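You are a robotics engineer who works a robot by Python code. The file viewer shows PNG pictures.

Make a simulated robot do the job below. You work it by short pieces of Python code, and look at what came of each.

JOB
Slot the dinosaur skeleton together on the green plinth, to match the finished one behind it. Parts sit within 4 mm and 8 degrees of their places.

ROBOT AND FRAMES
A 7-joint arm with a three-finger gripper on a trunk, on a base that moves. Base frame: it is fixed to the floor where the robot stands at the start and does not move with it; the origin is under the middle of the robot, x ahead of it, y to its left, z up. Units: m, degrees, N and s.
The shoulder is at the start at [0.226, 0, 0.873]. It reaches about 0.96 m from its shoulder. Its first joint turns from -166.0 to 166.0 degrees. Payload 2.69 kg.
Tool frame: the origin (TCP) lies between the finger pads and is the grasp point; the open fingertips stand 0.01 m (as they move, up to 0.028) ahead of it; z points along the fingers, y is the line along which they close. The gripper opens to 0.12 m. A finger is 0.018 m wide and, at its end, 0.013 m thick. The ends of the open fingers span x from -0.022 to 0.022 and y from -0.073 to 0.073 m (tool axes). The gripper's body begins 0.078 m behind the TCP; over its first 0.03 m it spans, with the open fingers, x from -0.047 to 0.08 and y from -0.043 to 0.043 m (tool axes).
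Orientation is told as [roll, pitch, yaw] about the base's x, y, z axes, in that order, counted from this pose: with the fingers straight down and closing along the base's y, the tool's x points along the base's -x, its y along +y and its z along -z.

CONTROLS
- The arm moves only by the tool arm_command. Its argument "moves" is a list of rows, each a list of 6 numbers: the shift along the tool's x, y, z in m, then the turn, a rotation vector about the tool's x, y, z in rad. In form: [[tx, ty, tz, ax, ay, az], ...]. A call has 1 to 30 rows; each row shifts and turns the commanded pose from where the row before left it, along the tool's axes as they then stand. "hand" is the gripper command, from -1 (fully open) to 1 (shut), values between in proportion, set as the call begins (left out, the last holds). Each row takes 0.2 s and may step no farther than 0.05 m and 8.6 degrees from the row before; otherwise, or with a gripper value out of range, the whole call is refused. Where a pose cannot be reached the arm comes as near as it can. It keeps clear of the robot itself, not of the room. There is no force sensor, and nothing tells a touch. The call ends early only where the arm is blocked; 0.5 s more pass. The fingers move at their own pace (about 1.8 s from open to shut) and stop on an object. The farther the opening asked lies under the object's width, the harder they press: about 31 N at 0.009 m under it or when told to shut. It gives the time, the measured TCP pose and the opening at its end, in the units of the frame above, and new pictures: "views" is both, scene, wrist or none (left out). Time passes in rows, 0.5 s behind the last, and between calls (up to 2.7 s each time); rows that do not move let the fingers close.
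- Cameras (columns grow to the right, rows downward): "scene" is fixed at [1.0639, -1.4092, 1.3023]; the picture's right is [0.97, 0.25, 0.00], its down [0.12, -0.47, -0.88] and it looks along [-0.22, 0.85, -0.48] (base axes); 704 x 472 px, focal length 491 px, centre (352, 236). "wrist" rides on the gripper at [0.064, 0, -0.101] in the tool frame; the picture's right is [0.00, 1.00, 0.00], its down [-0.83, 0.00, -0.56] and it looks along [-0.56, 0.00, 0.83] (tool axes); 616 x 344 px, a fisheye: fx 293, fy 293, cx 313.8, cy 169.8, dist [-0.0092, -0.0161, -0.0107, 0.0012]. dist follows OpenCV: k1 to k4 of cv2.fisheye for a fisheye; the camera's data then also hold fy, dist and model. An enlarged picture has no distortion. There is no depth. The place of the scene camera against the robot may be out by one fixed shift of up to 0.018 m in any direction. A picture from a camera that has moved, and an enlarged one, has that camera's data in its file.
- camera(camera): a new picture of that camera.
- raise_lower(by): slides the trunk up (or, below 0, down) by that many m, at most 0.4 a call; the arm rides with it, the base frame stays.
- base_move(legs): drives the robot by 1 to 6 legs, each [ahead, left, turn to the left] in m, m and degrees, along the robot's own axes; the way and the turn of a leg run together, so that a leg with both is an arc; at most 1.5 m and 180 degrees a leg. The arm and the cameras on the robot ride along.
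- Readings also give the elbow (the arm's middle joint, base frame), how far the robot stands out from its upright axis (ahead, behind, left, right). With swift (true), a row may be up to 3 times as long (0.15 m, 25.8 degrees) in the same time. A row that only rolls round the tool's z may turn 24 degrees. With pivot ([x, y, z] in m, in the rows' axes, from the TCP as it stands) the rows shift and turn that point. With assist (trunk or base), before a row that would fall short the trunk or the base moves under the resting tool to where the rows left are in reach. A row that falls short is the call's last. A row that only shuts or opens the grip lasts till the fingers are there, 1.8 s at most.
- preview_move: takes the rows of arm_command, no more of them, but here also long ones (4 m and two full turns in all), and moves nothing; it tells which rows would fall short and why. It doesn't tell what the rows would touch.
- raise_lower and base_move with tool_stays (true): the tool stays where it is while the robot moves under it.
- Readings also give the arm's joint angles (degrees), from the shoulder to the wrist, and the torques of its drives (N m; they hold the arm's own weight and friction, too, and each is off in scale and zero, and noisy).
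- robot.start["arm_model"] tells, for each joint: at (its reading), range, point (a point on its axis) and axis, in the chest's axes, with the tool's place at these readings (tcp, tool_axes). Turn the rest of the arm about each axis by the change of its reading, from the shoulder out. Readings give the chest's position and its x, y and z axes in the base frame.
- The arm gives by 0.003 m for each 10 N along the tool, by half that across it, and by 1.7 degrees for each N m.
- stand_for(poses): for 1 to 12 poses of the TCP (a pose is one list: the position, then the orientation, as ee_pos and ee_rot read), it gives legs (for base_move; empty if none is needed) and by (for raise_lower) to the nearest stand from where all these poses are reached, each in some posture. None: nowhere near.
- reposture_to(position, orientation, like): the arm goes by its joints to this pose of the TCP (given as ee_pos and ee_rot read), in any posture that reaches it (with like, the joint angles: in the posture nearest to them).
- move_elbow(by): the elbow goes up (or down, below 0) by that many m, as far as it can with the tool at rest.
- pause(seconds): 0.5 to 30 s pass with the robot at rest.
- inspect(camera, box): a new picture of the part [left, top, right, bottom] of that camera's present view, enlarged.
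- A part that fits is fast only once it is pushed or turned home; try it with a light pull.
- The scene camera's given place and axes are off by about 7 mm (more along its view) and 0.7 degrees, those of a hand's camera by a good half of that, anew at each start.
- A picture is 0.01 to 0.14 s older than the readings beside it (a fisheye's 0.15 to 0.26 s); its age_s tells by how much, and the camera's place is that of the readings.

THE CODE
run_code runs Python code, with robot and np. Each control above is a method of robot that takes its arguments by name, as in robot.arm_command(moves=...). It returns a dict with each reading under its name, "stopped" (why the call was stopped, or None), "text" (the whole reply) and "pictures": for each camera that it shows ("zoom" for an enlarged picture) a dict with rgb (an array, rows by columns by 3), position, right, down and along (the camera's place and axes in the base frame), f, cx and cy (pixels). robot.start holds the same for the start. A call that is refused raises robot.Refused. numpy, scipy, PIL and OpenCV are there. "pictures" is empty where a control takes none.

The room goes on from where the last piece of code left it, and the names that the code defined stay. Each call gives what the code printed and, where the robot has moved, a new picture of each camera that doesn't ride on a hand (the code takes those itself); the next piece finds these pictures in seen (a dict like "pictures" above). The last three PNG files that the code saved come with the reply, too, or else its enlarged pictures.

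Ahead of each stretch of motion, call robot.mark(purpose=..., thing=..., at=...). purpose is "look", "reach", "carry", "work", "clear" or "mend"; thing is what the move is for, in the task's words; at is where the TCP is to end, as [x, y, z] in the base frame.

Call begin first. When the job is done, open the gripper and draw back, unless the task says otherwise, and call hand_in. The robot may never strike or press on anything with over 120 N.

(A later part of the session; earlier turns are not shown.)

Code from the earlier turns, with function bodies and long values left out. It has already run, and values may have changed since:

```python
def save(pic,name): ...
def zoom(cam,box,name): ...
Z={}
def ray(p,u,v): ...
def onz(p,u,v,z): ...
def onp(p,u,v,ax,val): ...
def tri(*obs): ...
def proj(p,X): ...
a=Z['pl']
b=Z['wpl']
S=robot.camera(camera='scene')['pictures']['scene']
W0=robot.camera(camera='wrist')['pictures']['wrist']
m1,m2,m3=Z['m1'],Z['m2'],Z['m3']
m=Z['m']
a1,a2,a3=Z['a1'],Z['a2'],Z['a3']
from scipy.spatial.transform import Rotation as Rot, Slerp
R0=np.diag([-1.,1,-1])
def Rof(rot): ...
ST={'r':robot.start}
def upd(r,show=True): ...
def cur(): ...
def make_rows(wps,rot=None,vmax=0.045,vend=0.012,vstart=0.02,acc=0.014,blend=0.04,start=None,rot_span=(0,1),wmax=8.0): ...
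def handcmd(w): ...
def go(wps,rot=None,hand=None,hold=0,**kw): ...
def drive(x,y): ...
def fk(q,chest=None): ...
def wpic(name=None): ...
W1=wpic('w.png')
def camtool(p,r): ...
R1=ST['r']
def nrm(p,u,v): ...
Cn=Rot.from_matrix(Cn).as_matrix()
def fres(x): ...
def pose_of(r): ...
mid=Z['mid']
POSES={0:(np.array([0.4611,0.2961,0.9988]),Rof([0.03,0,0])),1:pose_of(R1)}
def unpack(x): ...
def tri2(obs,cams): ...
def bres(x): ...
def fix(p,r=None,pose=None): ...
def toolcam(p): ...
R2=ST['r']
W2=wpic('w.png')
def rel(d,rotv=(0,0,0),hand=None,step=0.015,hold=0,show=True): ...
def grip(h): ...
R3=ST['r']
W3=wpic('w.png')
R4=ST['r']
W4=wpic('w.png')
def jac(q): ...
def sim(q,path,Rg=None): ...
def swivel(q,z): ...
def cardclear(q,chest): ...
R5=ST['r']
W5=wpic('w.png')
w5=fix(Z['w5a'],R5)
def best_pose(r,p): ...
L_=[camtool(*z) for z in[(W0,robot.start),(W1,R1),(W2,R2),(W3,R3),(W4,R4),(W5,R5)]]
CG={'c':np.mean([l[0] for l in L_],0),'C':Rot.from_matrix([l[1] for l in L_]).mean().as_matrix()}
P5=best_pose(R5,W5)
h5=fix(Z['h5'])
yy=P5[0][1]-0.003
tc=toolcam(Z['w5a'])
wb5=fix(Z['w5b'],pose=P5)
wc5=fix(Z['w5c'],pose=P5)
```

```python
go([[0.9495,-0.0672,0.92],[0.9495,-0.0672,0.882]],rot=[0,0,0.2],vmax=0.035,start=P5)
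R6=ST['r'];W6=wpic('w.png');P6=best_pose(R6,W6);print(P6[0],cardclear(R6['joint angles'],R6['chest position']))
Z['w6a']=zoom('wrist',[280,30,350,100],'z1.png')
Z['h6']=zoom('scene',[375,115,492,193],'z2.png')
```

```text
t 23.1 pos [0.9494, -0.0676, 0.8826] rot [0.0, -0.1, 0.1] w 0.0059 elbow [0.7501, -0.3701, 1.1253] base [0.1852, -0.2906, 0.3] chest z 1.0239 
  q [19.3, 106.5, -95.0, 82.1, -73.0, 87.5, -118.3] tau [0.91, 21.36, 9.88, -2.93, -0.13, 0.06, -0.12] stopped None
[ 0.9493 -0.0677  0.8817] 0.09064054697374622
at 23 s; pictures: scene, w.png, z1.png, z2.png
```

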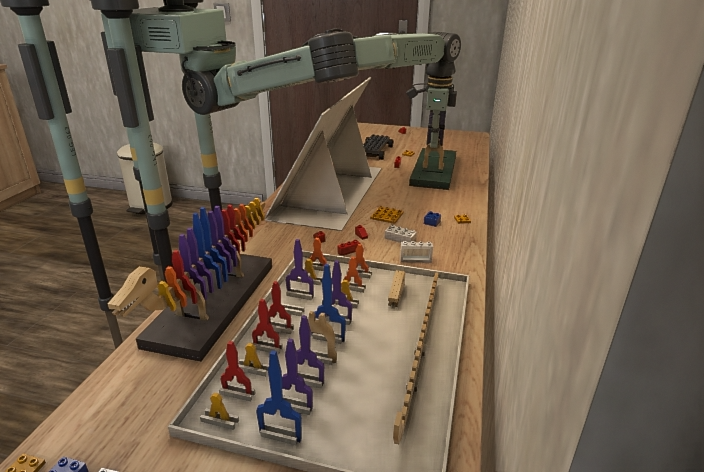

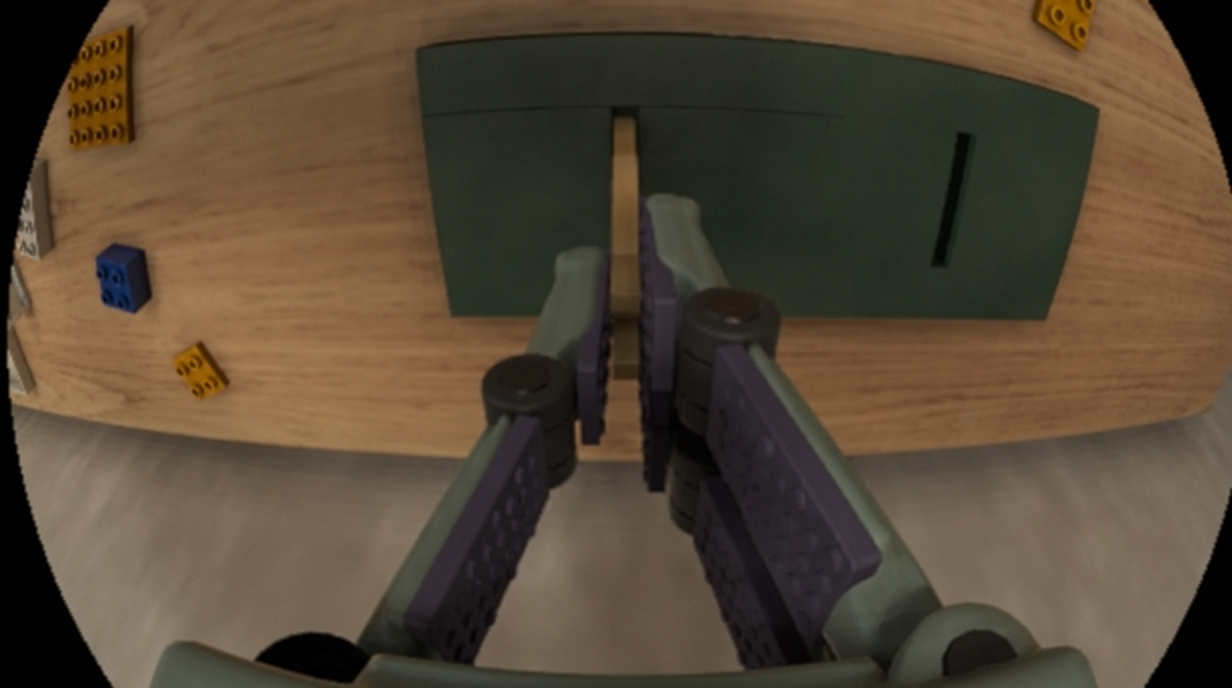

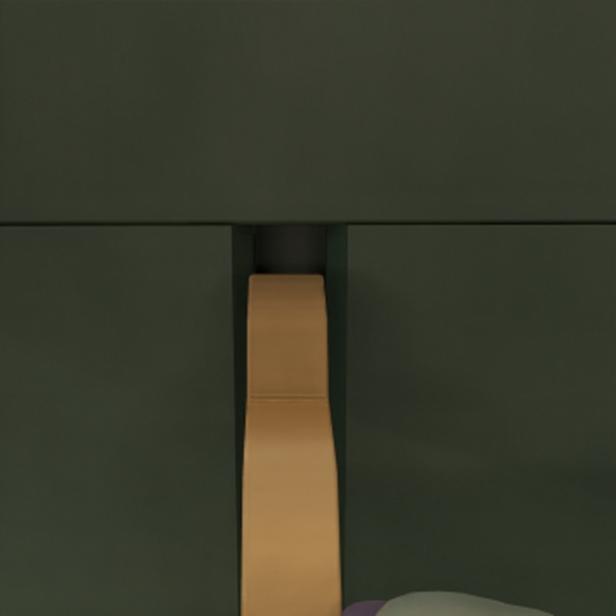

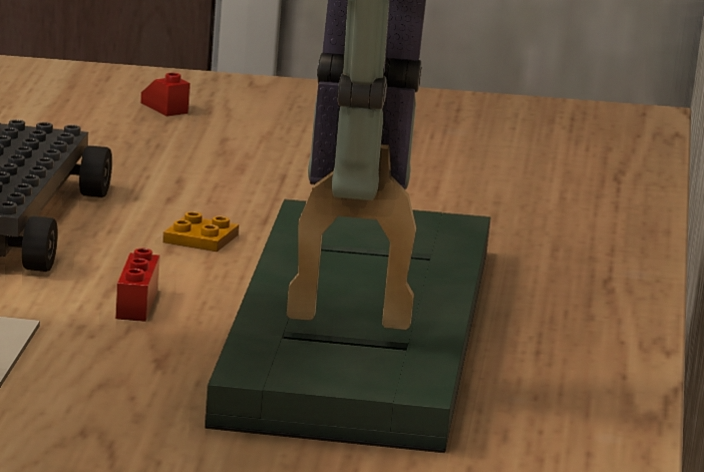

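```python
w6=fix(Z['w6a'],pose=P6);h6=fix(Z['h6'])
print('slot near end',[onz(w6,*uv,0.78) for uv in [(232,225),(347,224),(253,225),(328,225)]])
print('foot',[onz(w6,*uv,P6[0][2]-0.090) for uv in [(250,274),(324,274)]])
sl=[onz(h6,*uv,0.78) for uv in [(282,338),(407,349),(285,332),(409,343)]];print(sl)
yy=(sl[0][1]+sl[2][1])/2-0.003
print([onp(h6,*uv,1,yy) for uv in [(287,315),(291,319),(310,320),(386,327),(407,329),(411,325),(388,148)]])
Z['el']=zoom('scene',[280,20,420,114],'z1.png')
el=fix(Z['el']);fkp=fk(R6['joint angles'],R6['chest position'])[0];print(fkp[3],proj(el,fkp[3]))
print('card top far corner',onp(fix(S),371,77,1,-0.015),'near',onp(fix(mid),216,103,1,-0.445))
```

```text
slot near end [array([ 0.92  , -0.0732,  0.78  ]), array([ 0.9199, -0.0633,  0.78  ]), array([ 0.92  , -0.0714,  0.78  ]), array([ 0.92  , -0.0649,  0.78  ])]
foot [array([ 0.9216, -0.0714,  0.7917]), array([ 0.9215, -0.0653,  0.7917])]
[array([ 0.9249, -0.0727,  0.78  ]), array([ 0.984 , -0.0706,  0.78  ]), array([ 0.9252, -0.0643,  0.78  ]), array([ 0.9842, -0.0624,  0.78  ])]
[array([ 0.9262, -0.0715,  0.7913]), array([ 0.9283, -0.0715,  0.7895]), array([ 0.9373, -0.0715,  0.79  ]), array([ 0.9732, -0.0715,  0.7903]), array([ 0.9831, -0.0715,  0.7903]), array([ 0.9847, -0.0715,  0.7925]), array([ 0.9659, -0.0715,  0.8767])]
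[ 0.7498 -0.3695  1.1232] [[267.0754 191.529 ]]
card top far corner [ 0.7548 -0.015   1.0215] near [ 0.7483 -0.445   1.0247]
at 23 s; pictures: z1.png
```

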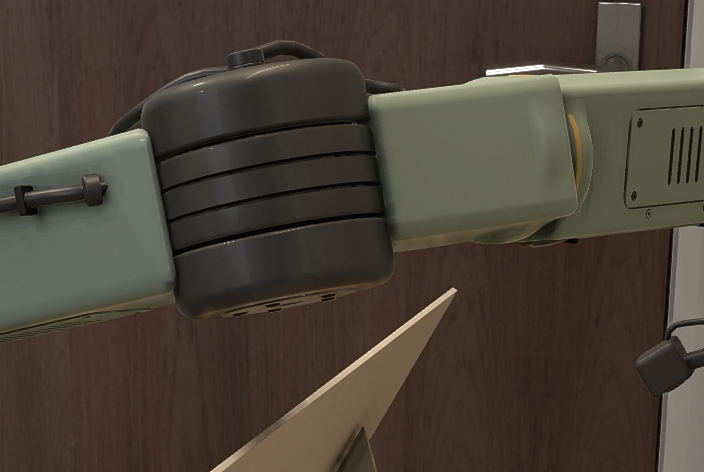

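```python
def steps(ds,hand=None,show=True):
    _,Rt=cur();rows=[[float(v) for v in np.r_[Rt.T@np.array(d[:3],float),Rt.T@np.radians(d[3:6] if len(d)>3 else [0,0,0])]] for d in ds]
    a_=dict(moves=rows)
    if hand is not None:a_['hand']=hand
    return upd(robot.arm_command(**a_),show)
steps([[-0.001,0.0001,-0.004],[0,0,-0.004],[0,0,-0.004],[0,0,-0.004],[0,0,-0.004],[0,0,-0.004]])
R7=ST['r'];W7=wpic();P7=best_pose(R7,W7);print(P7[0],cardclear(R7['joint angles'],R7['chest position']))
Z['w7a']=zoom('wrist',[255,40,375,200],'z1.png')
Z['h7']=zoom('scene',[375,115,492,193],'z2.png')
```

```text
t 24.7 pos [0.9475, -0.0659, 0.8594] rot [-0.1, -0.2, 0.2] w 0.0059 elbow [0.7505, -0.3677, 1.1114] base [0.1852, -0.2906, 0.3] chest z 1.0239 
  q [19.4, 104.8, -96.3, 83.3, -74.6, 85.7, -117.7] tau [0.82, 20.67, 9.66, -2.71, 0.02, -0.01, -0.07] stopped None
[ 0.9471 -0.0663  0.8592] 0.07839293634713035
at 25 s; pictures: scene, z1.png, z2.png
```

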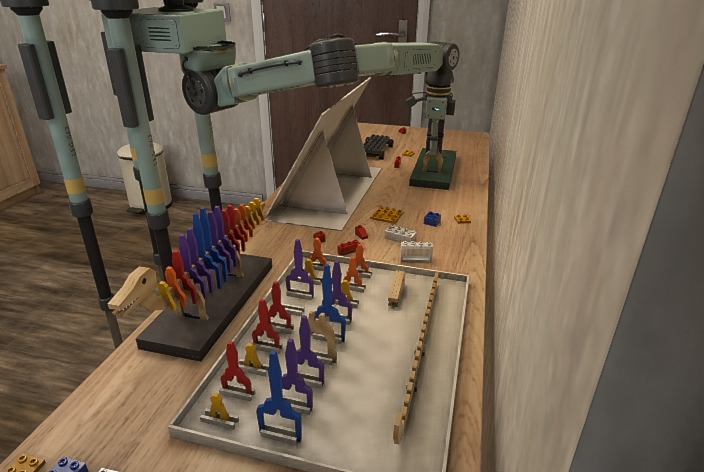

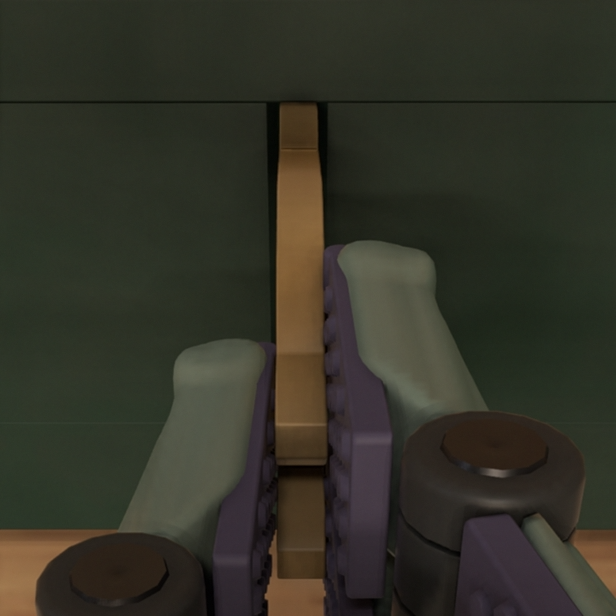

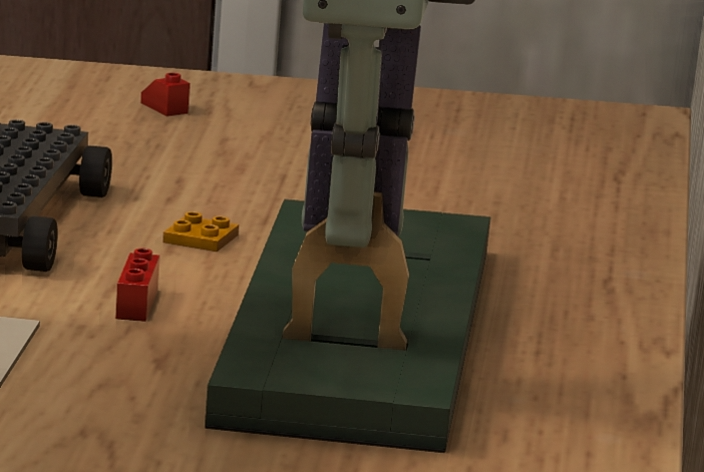

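```python
m3f=fix(m3);h7=fix(Z['h7'])
# model: plinth top height from its corner
mf=fix(m);c_=onz(mf,382,462,0.757);print('model corner',c_,onp(mf,380,435,1,c_[1]))
ztm=0.780
ys=onz(m3f,344,393,ztm)[1]+0.002
print('model leg',[onp(m3f,*uv,1,ys) for uv in [(245,153),(327,279),(334,357),(347,377),(345,392)]])
ys=onz(h7,407,349,0.78)[1]+0.002
print('my leg',[onp(h7,*uv,1,ys) for uv in [(381,194),(409,276),(402,326),(406,337),(406,348)]])
steps([[0,0,-0.0015],[0,0,-0.0015]])
R8=ST['r'];W8=wpic();P8=best_pose(R8,W8);print(P8[0])
Z['w8a']=zoom('wrist',[255,40,375,200],'z1.png')
Z['h8']=zoom('scene',[375,115,492,193],'z2.png')
```

```text
model corner [ 0.6986 -0.9169  0.757 ] [ 0.7005 -0.9169  0.7781]
model leg [array([ 0.6549, -0.8476,  0.8537]), array([ 0.6733, -0.8476,  0.8166]), array([ 0.6716, -0.8476,  0.7902]), array([ 0.6746, -0.8476,  0.784 ]), array([ 0.6732, -0.8476,  0.7786])]
my leg [array([ 0.9646, -0.0686,  0.8538]), array([ 0.9813, -0.0686,  0.8154]), array([ 0.9804, -0.0686,  0.7905]), array([ 0.9828, -0.0686,  0.7852]), array([ 0.9834, -0.0686,  0.7797])]
t 25.2 pos [0.9474, -0.066, 0.8591] rot [0.0, -0.2, 0.1] w 0.0059 elbow [0.7499, -0.3685, 1.1095] base [0.1852, -0.2906, 0.3] chest z 1.0241 
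  q [19.4, 104.7, -96.4, 83.3, -74.6, 85.6, -117.6] tau [-0.16, 17.82, 7.89, -2.51, -0.02, -0.01, -0.14] stopped None
[ 0.947  -0.0664  0.8589]
at 25 s; pictures: scene, z1.png, z2.png
```

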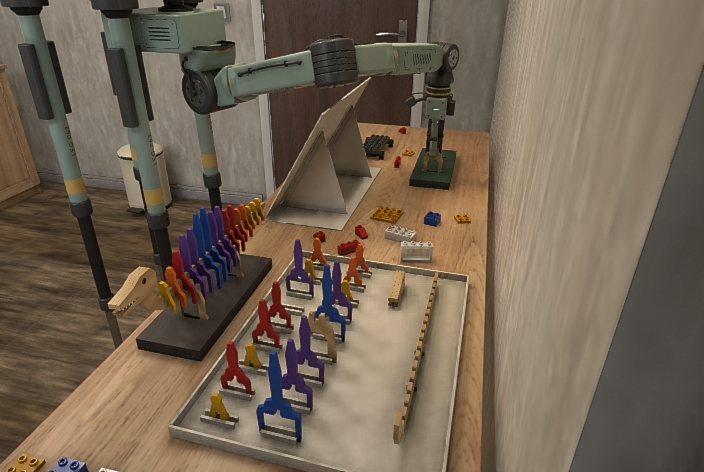

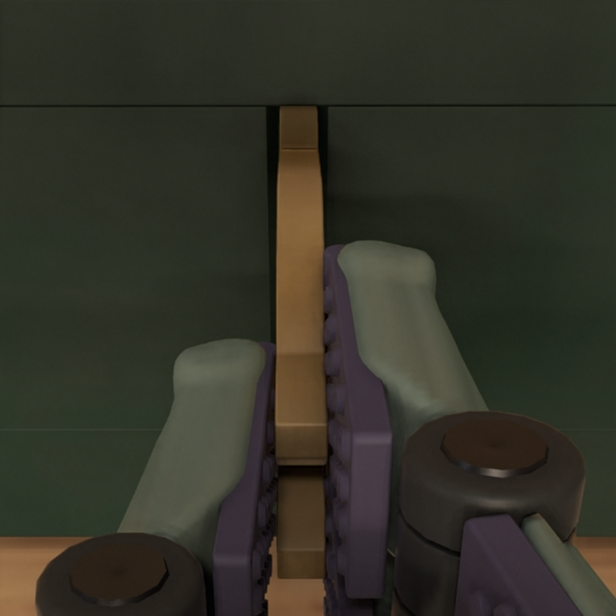

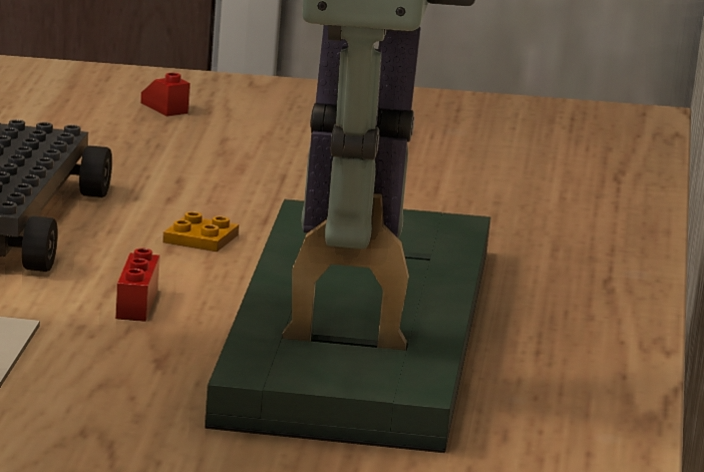

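```python
tw=toolcam(W2)
print('single finger outer, w=22',[onp(tw,u/2,v/2,0,0.009) for u,v in [(522,258),(505,300),(470,352),(437,378),(440,430),(400,520),(350,625)]])
print('pair finger outer',[onp(tw,u/2,v/2,0,0.022) for u,v in [(736,205),(760,260),(828,310),(830,360),(900,490),(945,595)]])
robot.mark(purpose='clear',thing='first leg piece',at=[0.95,-0.10,0.96])
grip(0.62)
rows=make_rows([[0.947,-0.066,0.93],[0.94,-0.25,1.0]],rot=[0,0,0],blend=0.03);print(len(rows),robot.preview_move(moves=rows)['text'])
```

```text
single finger outer, w=22 [array([ 0.009 , -0.0245,  0.0228]), array([ 0.009 , -0.0249,  0.0027]), array([ 0.009 , -0.0281, -0.0161]), array([ 0.009 , -0.0323, -0.024 ]), array([ 0.009 , -0.0283, -0.0371]), array([ 0.009 , -0.0297, -0.0551]), array([ 0.009 , -0.0319, -0.072 ])]
pair finger outer [array([0.022 , 0.025 , 0.0238]), array([ 0.022 ,  0.0247, -0.0052]), array([ 0.022 ,  0.0325, -0.0231]), array([ 0.022 ,  0.0287, -0.0369]), array([ 0.022 ,  0.0303, -0.0616]), array([ 0.022 ,  0.0307, -0.0759])]
t 26.0 pos [0.9472, -0.0671, 0.8562] rot [0.0, -0.2, 0.1] w 0.0227 elbow [0.7545, -0.372, 1.1097] base [0.1852, -0.2906, 0.3] chest z 1.0239 
  q [19.5, 104.6, -96.5, 83.4, -74.8, 85.4, -117.6] tau [0.65, 21.41, 10.18, -2.85, -0.06, 0.04, -0.14] stopped None
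8 every row is in reach
at 26 s; pictures: scene
```

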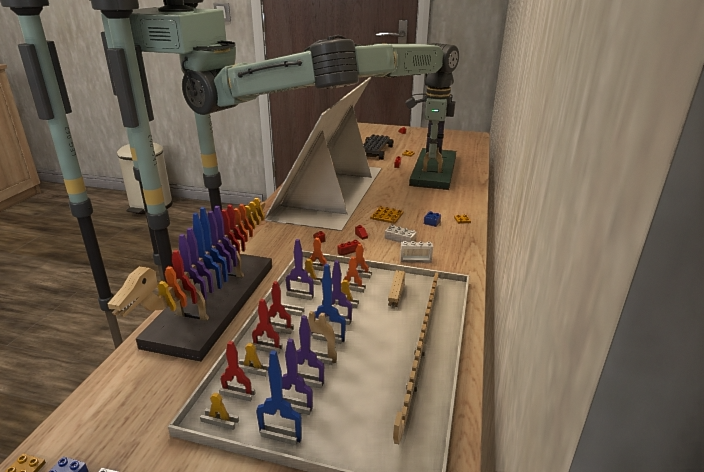

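```python
wps=[[0.947,-0.067,0.94],[0.94,-0.25,1.0],[0.90,-0.44,1.0]]
rows=make_rows(wps,rot=[0,0,0],blend=[0.03,0.08]);print(len(rows),robot.preview_move(moves=rows)['text'])
go(wps,rot=[0,0,-0.5],blend=[0.03,0.08])
print(cardclear(ST['r']['joint angles'],ST['r']['chest position']))
Z['h9']=zoom('scene',[375,115,492,193],'z2.png')
robot.mark(purpose='reach',thing='second leg piece',at=[0.872,-0.870,0.854])
drive(0.165,-0.72)
R9=ST['r'];W9=wpic('w.png');P9=best_pose(R9,W9);print(P9[0])
Z['w9a']=zoom('wrist',[255,10,375,130],'z1.png')
```

```text
13 every row is in reach
t 29.1 pos [0.9017, -0.4401, 0.9994] rot [0.2, 0.2, -0.2] w 0.0227 elbow [0.5776, -0.5789, 1.1604] base [0.1852, -0.2906, 0.3] chest z 1.0242 
  q [66.4, 110.9, -78.9, 90.8, -68.4, 100.2, -151.2] tau [0.06, 18.79, 9.62, -3.3, -0.1, 0.21, -0.1] stopped None
0.1774724639504782
t 33.0 pos [0.8786, -0.8697, 1.001] rot [0.0, 0.1, -0.4] w 0.0227 elbow [0.5532, -1.0095, 1.1608] base [0.1654, -0.7152, -0.3] chest z 1.0241 
  q [66.3, 111.0, -78.9, 90.8, -68.4, 100.3, -151.2] tau [0.56, 18.75, 9.86, -3.33, -0.11, 0.1, -0.12] stopped None
[ 0.8781 -0.8699  1.0003]
at 33 s; pictures: scene, z2.png, w.png, z1.png
```

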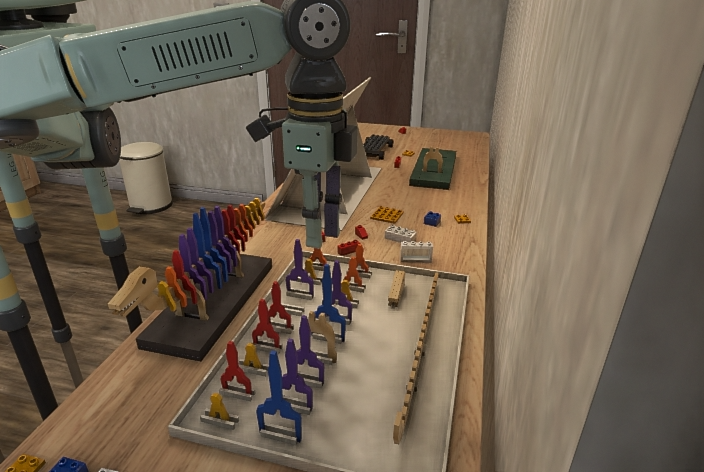

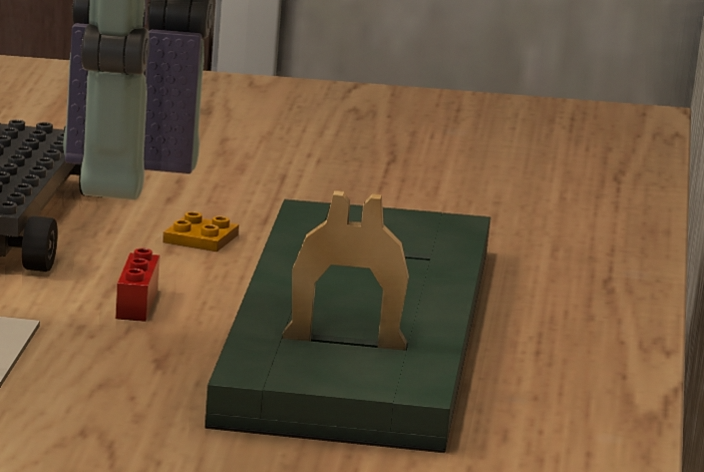

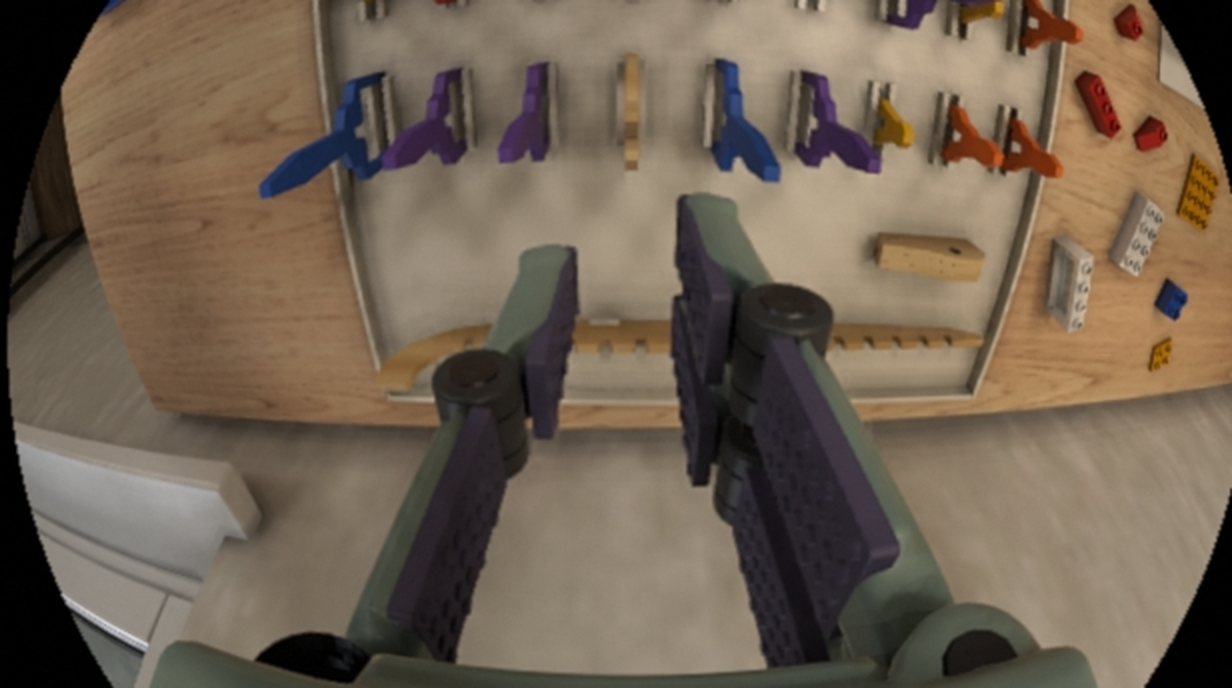

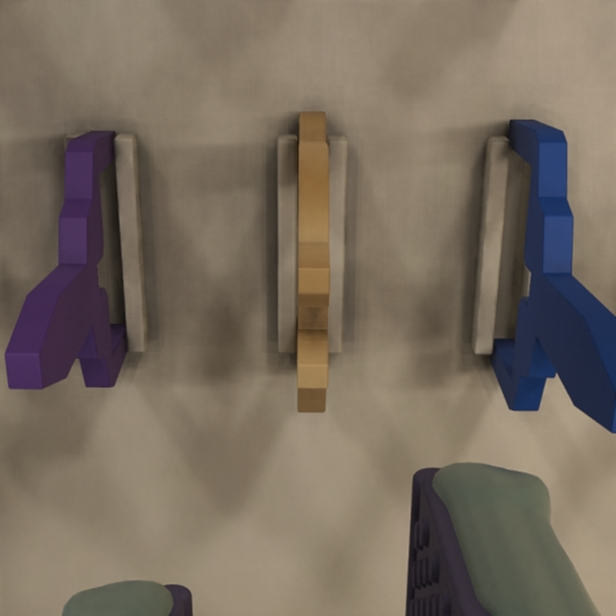

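```python
w9=fix(Z['w9a'],pose=P9)
print([onz(w9,*uv,0.8485) for uv in [(314,267),(314,293),(312.5,366),(312.5,388)]],onz(w9,24,370,0.880))
print('tri',tri((w9,24,370),(fix(Z['w1b'],pose=best_pose(R1,W1)),188,127),(fix(a2),348,208)))
Z['w9b']=zoom('wrist',[410,100,510,200],'z1.png')
Z['w9c']=zoom('wrist',[175,130,275,230],'z2.png')
Z['w9d']=zoom('wrist',[270,130,350,210],'z3.png')
```

```text
[array([ 0.8598, -0.8671,  0.8485]), array([ 0.8644, -0.8671,  0.8485]), array([ 0.878 , -0.8674,  0.8485]), array([ 0.8823, -0.8674,  0.8485])] [ 0.8699 -0.917   0.88  ]
tri (array([ 0.8704, -0.9182,  0.8801]), [0.0013, 0.0012, 0.0006])
at 33 s; pictures: z1.png, z2.png, z3.png
```

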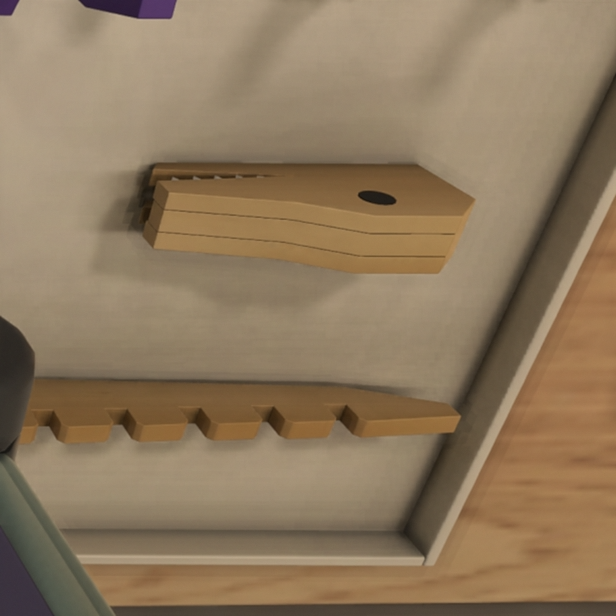

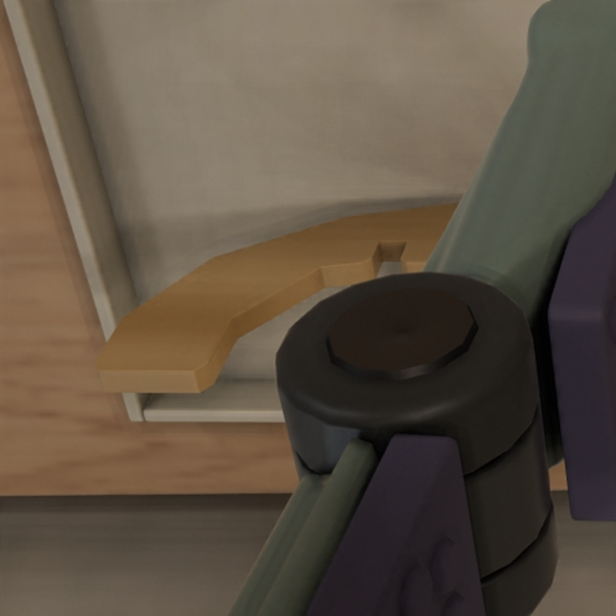

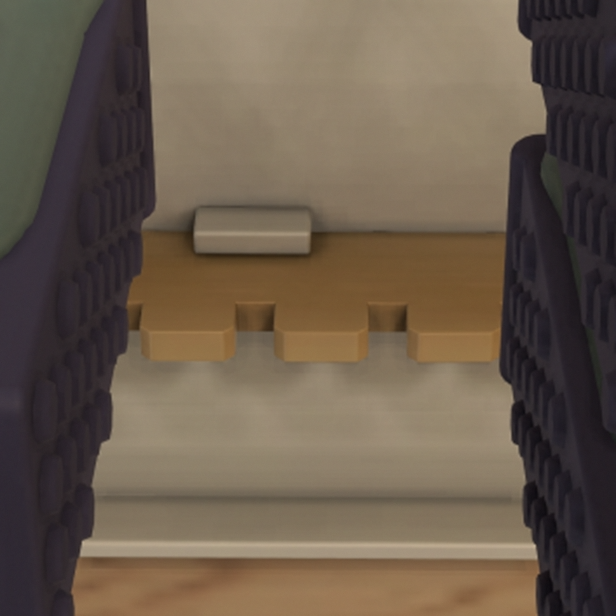

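```python
go([[0.871,-0.8674,0.92],[0.871,-0.8674,0.854]],rot=[0,0,-0.6],vmax=0.035,vend=0.008,acc=0.01,start=P9)
Z['w10p']=zoom('wrist',[255,40,375,200],'z3.png')
grip(1)
R10=ST['r'];W10=wpic();P10=best_pose(R10,W10);print(P10[0])
Z['w10a']=zoom('wrist',[255,40,375,200],'z1.png')
Z['h10']=zoom('scene',[265,285,382,363],'z2.png')
```

```text
t 34.8 pos [0.8715, -0.8674, 0.8518] rot [0.0, 0.2, -0.4] w 0.0227 elbow [0.5518, -1.0311, 1.0896] base [0.1654, -0.7154, -0.3] chest z 1.0241 
  q [68.6, 100.4, -89.3, 101.5, -79.5, 88.9, -146.7] tau [0.61, 18.06, 10.54, -2.01, -0.11, 0.03, -0.13] stopped None
t 35.7 pos [0.8714, -0.8674, 0.8517] rot [0.0, 0.2, -0.4] w 0.006 elbow [0.5518, -1.0311, 1.0896] base [0.1654, -0.7154, -0.3] chest z 1.0241 
  q [68.6, 100.4, -89.3, 101.6, -79.6, 88.9, -146.7] tau [0.32, 18.48, 10.36, -2.22, -0.06, 0.12, -0.18] stopped None
[ 0.8706 -0.8677  0.8517]
at 36 s; pictures: scene, z3.png, z1.png, z2.png
```

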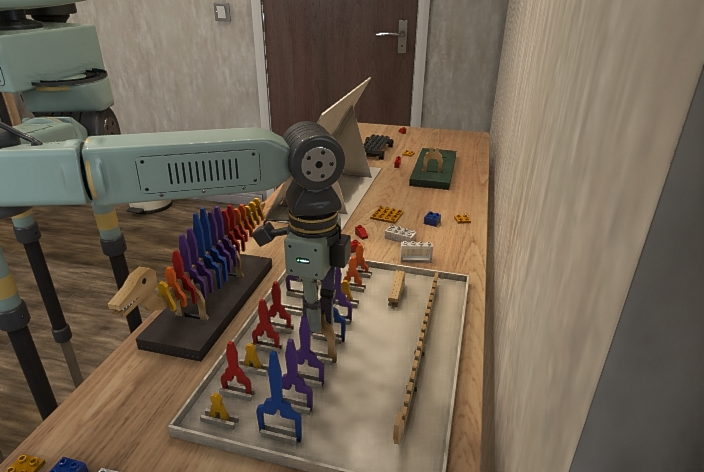

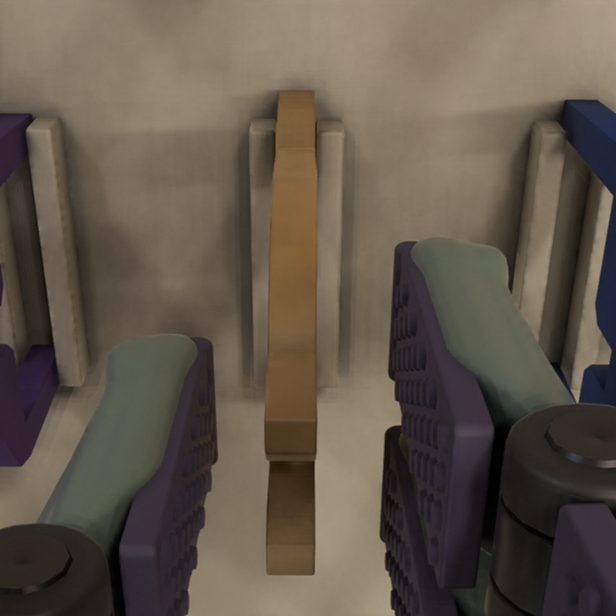

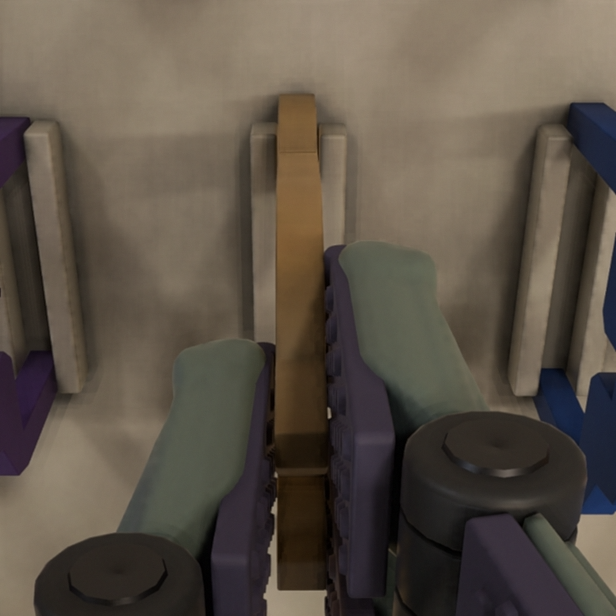

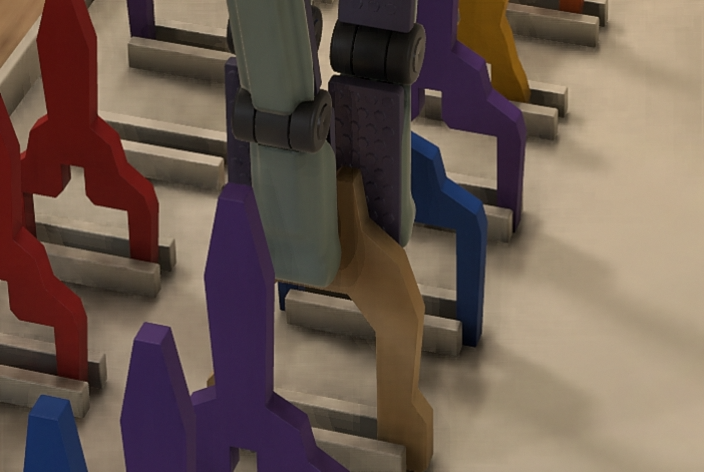

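```python
def sim2(q,path,Rg=None):
    out=[]
    for w in path:
        q=sim(q,[w],Rg)[0]
        if q[1]>113.5:
            for it in range(300):
                J,p,Rt=jac(q);n=np.linalg.svd(J)[2][-1];q=q-np.degrees(n*0.004)*np.sign(n[1])
                if q[1]<=113.5:break
        out.append(q.copy())
    return out
def clear2(q,chest):
    p=fk(q,chest)[0]
    def dist(X):
        s_=np.linspace(0,1,30);c=np.stack([0.6+0.157*s_,np.full(30,np.clip(X[1],-0.45,-0.01)),0.76+0.266*s_],1);return np.linalg.norm(c-X,axis=1).min()
    seg=lambda a_,b_:min(dist(a_+(b_-a_)*t) for t in np.linspace(0,1,40))
    return np.round([seg(p[1],p[3]),dist(p[3]),seg(p[3],p[5])],3)
ch=np.array(R10['chest position'])
for yr in (-0.15,-0.05,0.05,0.2):
    path=[[0.871,-0.867,1.03],[0.93,-0.7154+yr,0.98],[0.93,-0.7154+yr,0.857]]
    qs=sim2(R10['joint angles'],[np.array(w)-ch for w in path])
    c2=ch+[0.02,0.0665-yr+0.7154,0]
    print(yr,qs[-1],fk(qs[-1],c2)[0][3],clear2(qs[-1],c2))
print(clear2(R8['joint angles'],R8['chest position']))
```

```text
-0.15 [  59.9414  100.2379  -90.5852   88.2319  -79.7043   90.0489 -151.4206] [ 0.6175 -0.0726  1.0877] [0.152 0.152 0.064]
-0.05 [  51.9916  102.1071  -91.6439   92.6654  -77.8647   88.1296 -139.3675] [ 0.6541 -0.1394  1.0986] [0.126 0.126 0.07 ]
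0.05 [  41.3578  103.787   -93.2713   92.6412  -76.1878   86.4668 -129.2131] [ 0.6955 -0.1885  1.1079] [0.102 0.102 0.078]
0.2 [  21.7944  104.88    -96.4886   84.1778  -74.2798   85.4994 -118.7622] [ 0.7465 -0.2307  1.1127] [0.087 0.087 0.085]
[0.084 0.086 0.085]
at 36 s; pictures: none, as the robot has not moved
```

```python
robot.mark(purpose='carry',thing='second leg piece',at=[0.949,0.0665,0.857])
wps=[[0.871,-0.8674,0.895],[0.928,-0.8674,0.93],[0.928,-0.80,0.97],[0.928,-0.635,0.98]]
wps=[[0.871,-0.8674,0.89],[0.945,-0.8674,0.91],[0.945,-0.76,0.97],[0.928,-0.635,0.98]]
go(wps,rot=[0,0,0],blend=[0.018,0.025,0.05],vmax=0.04,vstart=0.01,acc=0.01,start=P10)
drive(0.187,-0.0135)
```

```text
t 38.5 pos [0.9309, -0.6357, 0.982] rot [-0.1, 0.0, -0.4] w 0.006 elbow [0.6745, -0.888, 1.1595] base [0.1654, -0.7154, -0.3] chest z 1.0244 
  q [36.6, 111.5, -84.4, 84.5, -69.0, 97.3, -129.4] tau [0.89, 19.36, 10.05, -3.29, 0.04, 0.02, -0.09] stopped None
t 44.2 pos [0.9483, 0.0732, 0.9807] rot [-0.1, 0.0, -0.3] w 0.006 elbow [0.6959, -0.1827, 1.1575] base [0.1795, -0.0098, -0.1] chest z 1.0243 
  q [36.6, 111.4, -84.4, 84.5, -69.0, 97.3, -129.4] tau [0.7, 19.37, 9.73, -3.93, 0.03, 0.21, -0.19] stopped None
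at 44 s; pictures: scene
```

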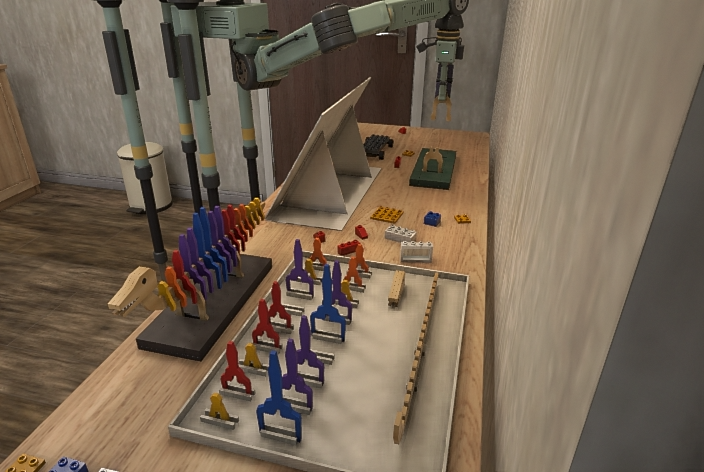

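```python
R11=ST['r'];W11=wpic('w.png');P11=best_pose(R11,W11);print(P11[0])
Z['w11a']=zoom('wrist',[270,20,370,120],'z1.png')
Z['w11b']=zoom('wrist',[130,10,250,130],'z2.png')
```

```text
[0.9476 0.0725 0.9812]
at 44 s; pictures: w.png, z1.png, z2.png
```

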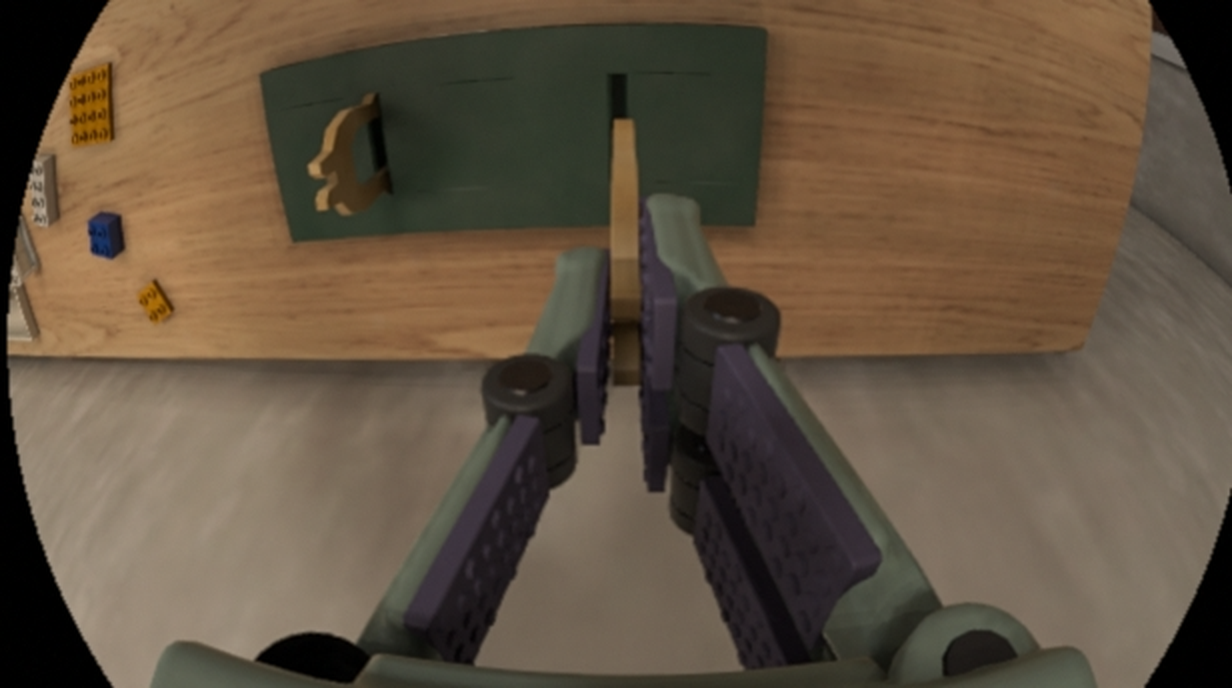

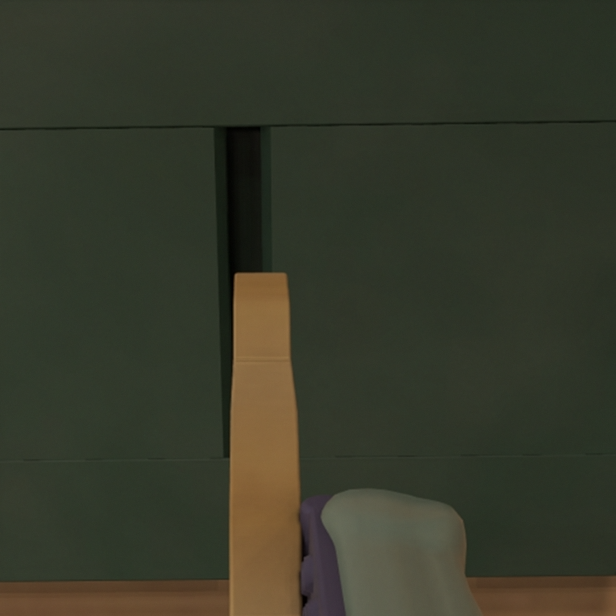

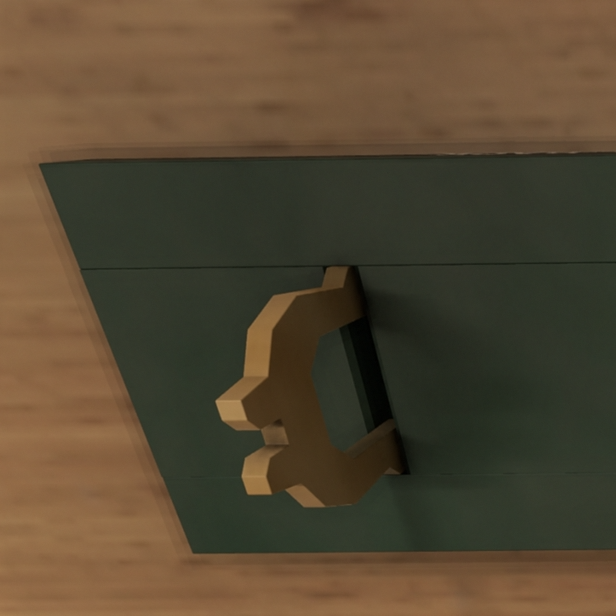

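```python
w11=fix(Z['w11a'],pose=P11)
pp=[onz(w11,*uv,0.78) for uv in [(213,127),(271,126),(223,458),(0,128.5),(616,122)]];print(pp)
print('yaw of plinth',np.degrees(np.arctan2(-(pp[4]-pp[3])[0],(pp[4]-pp[3])[1])),Rot.from_matrix(P11[1]@R0).as_euler('xyz',degrees=True))
tc=toolcam(Z['w11a']);f_in=[onp(tc,*uv,2,0.088) for uv in [(235,273),(287,273)]];print('foot in tool',f_in)
sx=(pp[0][0]+pp[2][0])/2; sy=(pp[0][1]+pp[1][1])/2
tx=pp[0][0]+0.0006+f_in[0][0]; ty=sy-(f_in[0][1]+f_in[1][1])/2
print(sx,sy,tx,ty)
go([[tx,ty,0.92],[tx,ty,0.878]],rot=[0,0,0.25],vmax=0.035,vend=0.008,acc=0.01,start=P11,hold=1)
print(clear2(ST['r']['joint angles'],ST['r']['chest position']))
```

```text
[array([0.9191, 0.0625, 0.78  ]), array([0.919 , 0.0728, 0.78  ]), array([0.9788, 0.0629, 0.78  ]), array([0.9191, 0.0246, 0.78  ]), array([0.9186, 0.134 , 0.78  ])]
yaw of plinth 0.28047190091249663 [-0.089   0.0067 -0.2955]
foot in tool [array([ 0.0277, -0.0038,  0.088 ]), array([0.0277, 0.0023, 0.088 ])]
0.9489386768752559 0.06761915896632058 0.9474094618524859 0.06838729139661479
t 45.6 pos [0.9483, 0.068, 0.8781] rot [-0.2, 0.2, 0.2] w 0.006 elbow [0.7052, -0.1982, 1.1103] base [0.1795, -0.0101, -0.1] chest z 1.0242 
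  q [38.2, 104.0, -90.7, 91.1, -75.9, 89.3, -127.4] tau [0.47, 20.08, 10.39, -2.48, -0.08, 0.11, -0.11] stopped None
[0.101 0.101 0.085]
at 46 s; pictures: scene
```

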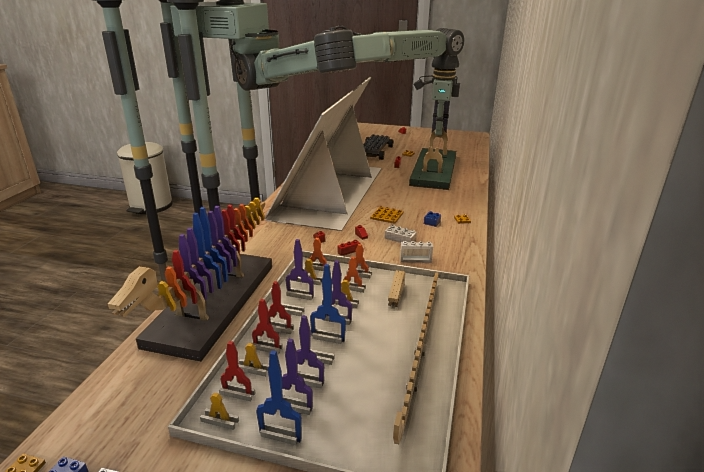

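```python
R12=ST['r'];W12=wpic();P12=best_pose(R12,W12);print(P12[0])
Z['w12a']=zoom('wrist',[280,30,350,100],'z1.png')
Z['h12']=zoom('scene',[375,115,492,193],'z2.png')
```

```text
[0.9471 0.0679 0.878 ]
at 46 s; pictures: z1.png, z2.png
```

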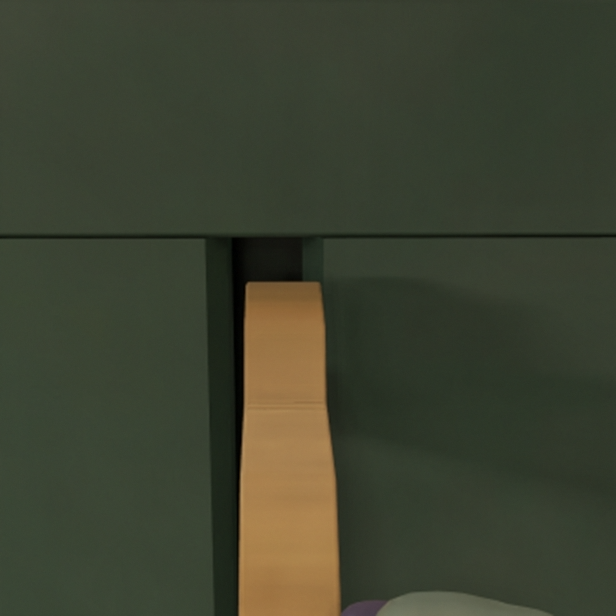

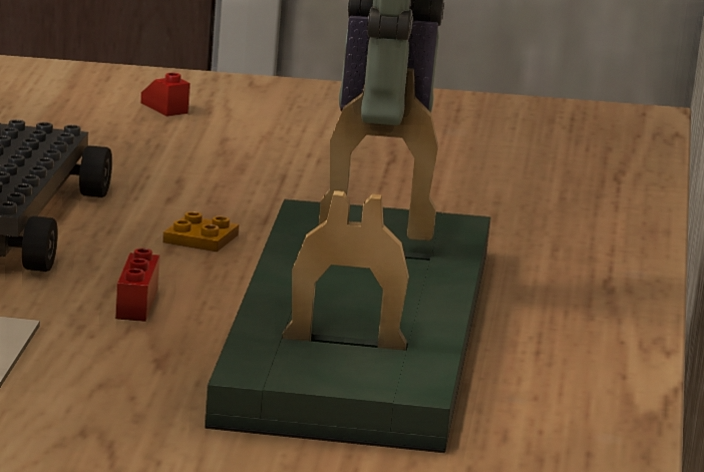

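```python
w=fix(Z['w12a'],pose=P12)
sl=np.mean([onz(w,*uv,0.78) for uv in [(206,238),(324,237)]],0);ft=np.mean([onz(w,*uv,P12[0][2]-0.088) for uv in [(246,282),(321,282)]],0)
d=sl-ft+[0.0006,0,0];print(sl,ft,d)
steps([[d[0],d[1],-0.003],[0,0,-0.004],[0,0,-0.004],[0,0,-0.004],[0,0,-0.004],[0,0,-0.003],[0,0,-0.002],[0,0,0]])
R13=ST['r'];W13=wpic();P13=best_pose(R13,W13);print(P13[0])
Z['w13a']=zoom('wrist',[255,40,375,200],'z1.png')
Z['h13']=zoom('scene',[375,115,492,193],'z2.png')
```

```text
[0.9177 0.0651 0.78  ] [0.9191 0.0667 0.79  ] [-0.0009 -0.0016 -0.01  ]
t 47.3 pos [0.9476, 0.0652, 0.8552] rot [-0.2, 0.2, 0.2] w 0.006 elbow [0.7073, -0.2012, 1.0999] base [0.1795, -0.0101, -0.1] chest z 1.0243 
  q [38.4, 102.3, -92.3, 92.1, -77.6, 87.6, -127.1] tau [0.06, 19.08, 9.52, -2.44, 0.14, 0.14, -0.15] stopped None
[0.9472 0.0655 0.8551]
at 47 s; pictures: scene, z1.png, z2.png
```

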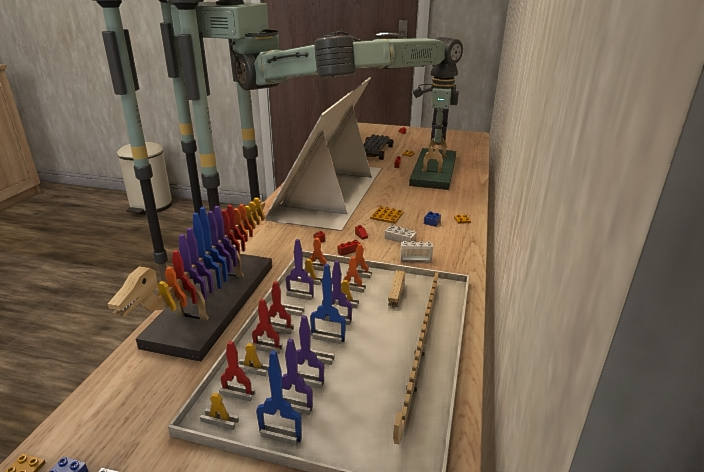

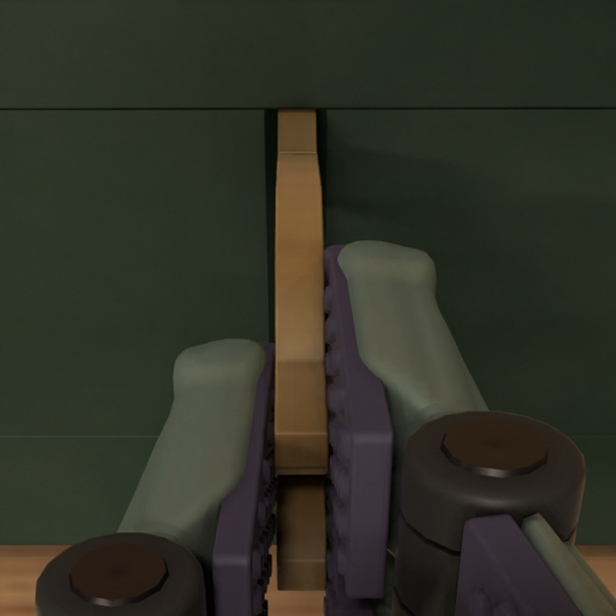

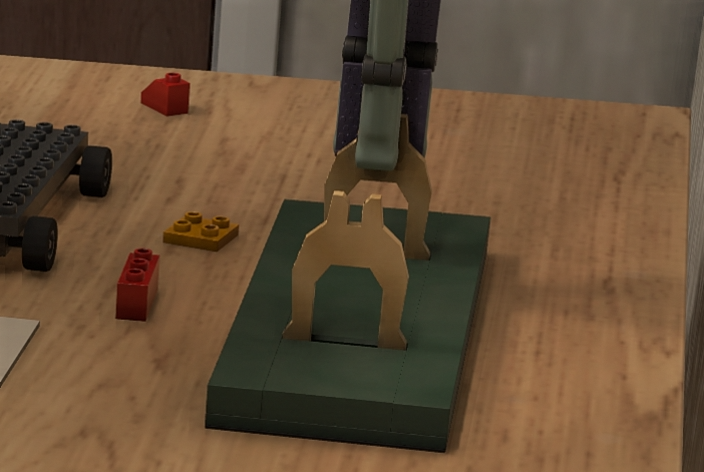

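```python
P1=best_pose(R1,W1)
s1,s2,s3=fix(Z['s1']),fix(Z['s2']),fix(Z['s3'])
w9b,w9c,w9d=[fix(Z[k],pose=P9) for k in('w9b','w9c','w9d')]
w1b,w1c=[fix(Z[k],pose=P1) for k in('w1b','w1c')]
print('tail',tri((s1,523,79),(w9b,457,424)))
print('neck top back',tri((s3,301,223),(w9c,202,380),(w1b,153,394)),'front',tri((s3,281,305),(w9c,103,380),(w1b,88,391)))
xs=lambda y:1.0172+(y+1.01)*0.012
def onspine(p,u,v,off=-0.003):
    X=onp(p,u,v,0,1.016)
    for i in range(3):X=onp(p,u,v,0,xs(X[1])+off)
    return X
print('w1c notch bottoms',[onspine(w1c,*uv)[1:] for uv in [(158,326),(242,326),(325,325),(408,325),(491,324)]])
print('w1c tooth tops',[onspine(w1c,*uv)[1:] for uv in [(114,351),(198,351),(282,350),(366,350),(450,347),(533,346)]])
print('w1c under notch',[onspine(w1c,*uv)[1:] for uv in [(276,291),(299,291),(270,272),(305,272),(400,274),(560,281)]])
print('w1b',[onspine(w1b,*uv)[1:] for uv in [(303,284),(361,285),(421,285),(330,303),(390,303),(457,245),(457,256),(400,242),(275,265),(185,295),(120,335)]])
print('w9d',[onspine(w9d,*uv)[1:] for uv in [(236,302),(274,302),(369,302),(406,302),(190,333),(320,333),(450,333),(400,233)]])
print('w9b',[onspine(w9b,*uv)[1:] for uv in [(41,410),(115,409),(189,407),(264,406),(338,404),(85,426),(162,425),(235,423),(310,421),(400,418),(458,413),(452,404),(330,382)]])
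print('w9c',[onspine(w9c,*uv)[1:] for uv in [(100,370),(197,370),(232,320),(320,268),(375,262),(392,242),(115,325),(210,257),(340,217)]])
```

```text
tail (array([ 1.0246, -0.6033,  0.7809]), [0.0018, 0.0018])
neck top back (array([ 1.0182, -1.0045,  0.8363]), [0.0008, 0.0011, 0.001]) front (array([ 1.0175, -1.0255,  0.8366]), [0.0003, 0.0013, 0.0012])
w1c notch bottoms [array([-0.8202,  0.7874]), array([-0.798 ,  0.7869]), array([-0.776 ,  0.7861]), array([-0.7539,  0.7857]), array([-0.7318,  0.7848])]
w1c tooth tops [array([-0.8305,  0.7965]), array([-0.8087,  0.7961]), array([-0.7869,  0.7953]), array([-0.765 ,  0.7948]), array([-0.743 ,  0.7934]), array([-0.7211,  0.7926])]
w1c under notch [array([-0.7898,  0.7737]), array([-0.7835,  0.7736]), array([-0.7919,  0.7663]), array([-0.7823,  0.7661]), array([-0.756 ,  0.7664]), array([-0.7119,  0.7682])]
w1b [array([-0.9741,  0.7893]), array([-0.9525,  0.7893]), array([-0.9303,  0.7889]), array([-0.9602,  0.7985]), array([-0.9384,  0.7981]), array([-0.9238,  0.7673]), array([-0.9219,  0.7733]), array([-0.9465,  0.7661]), array([-0.989 ,  0.7796]), array([-1.0146,  0.7957]), array([-1.0272,  0.8151])]
w9d [array([-0.8875,  0.7883]), array([-0.8811,  0.7882]), array([-0.8651,  0.7881]), array([-0.8589,  0.7881]), array([-0.8947,  0.7977]), array([-0.8733,  0.7975]), array([-0.8519,  0.7974]), array([-0.8594,  0.7658])]
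w9b [array([-0.7295,  0.7852]), array([-0.7074,  0.7845]), array([-0.685 ,  0.7832]), array([-0.6624,  0.7825]), array([-0.6398,  0.7813]), array([-0.7194,  0.7936]), array([-0.6968,  0.7929]), array([-0.6751,  0.7917]), array([-0.6526,  0.7905]), array([-0.6254,  0.7887]), array([-0.6067,  0.7859]), array([-0.6056,  0.781 ]), array([-0.6359,  0.7688])]
w9c [array([-1.0232,  0.838 ]), array([-1.0029,  0.8378]), array([-1.0012,  0.82  ]), array([-0.9873,  0.7995]), array([-0.9752,  0.7969]), array([-0.9732,  0.7884]), array([-1.0261,  0.822 ]), array([-1.0141,  0.7951]), array([-0.9883,  0.7775])]
at 47 s; pictures: none, as the robot has not moved
```

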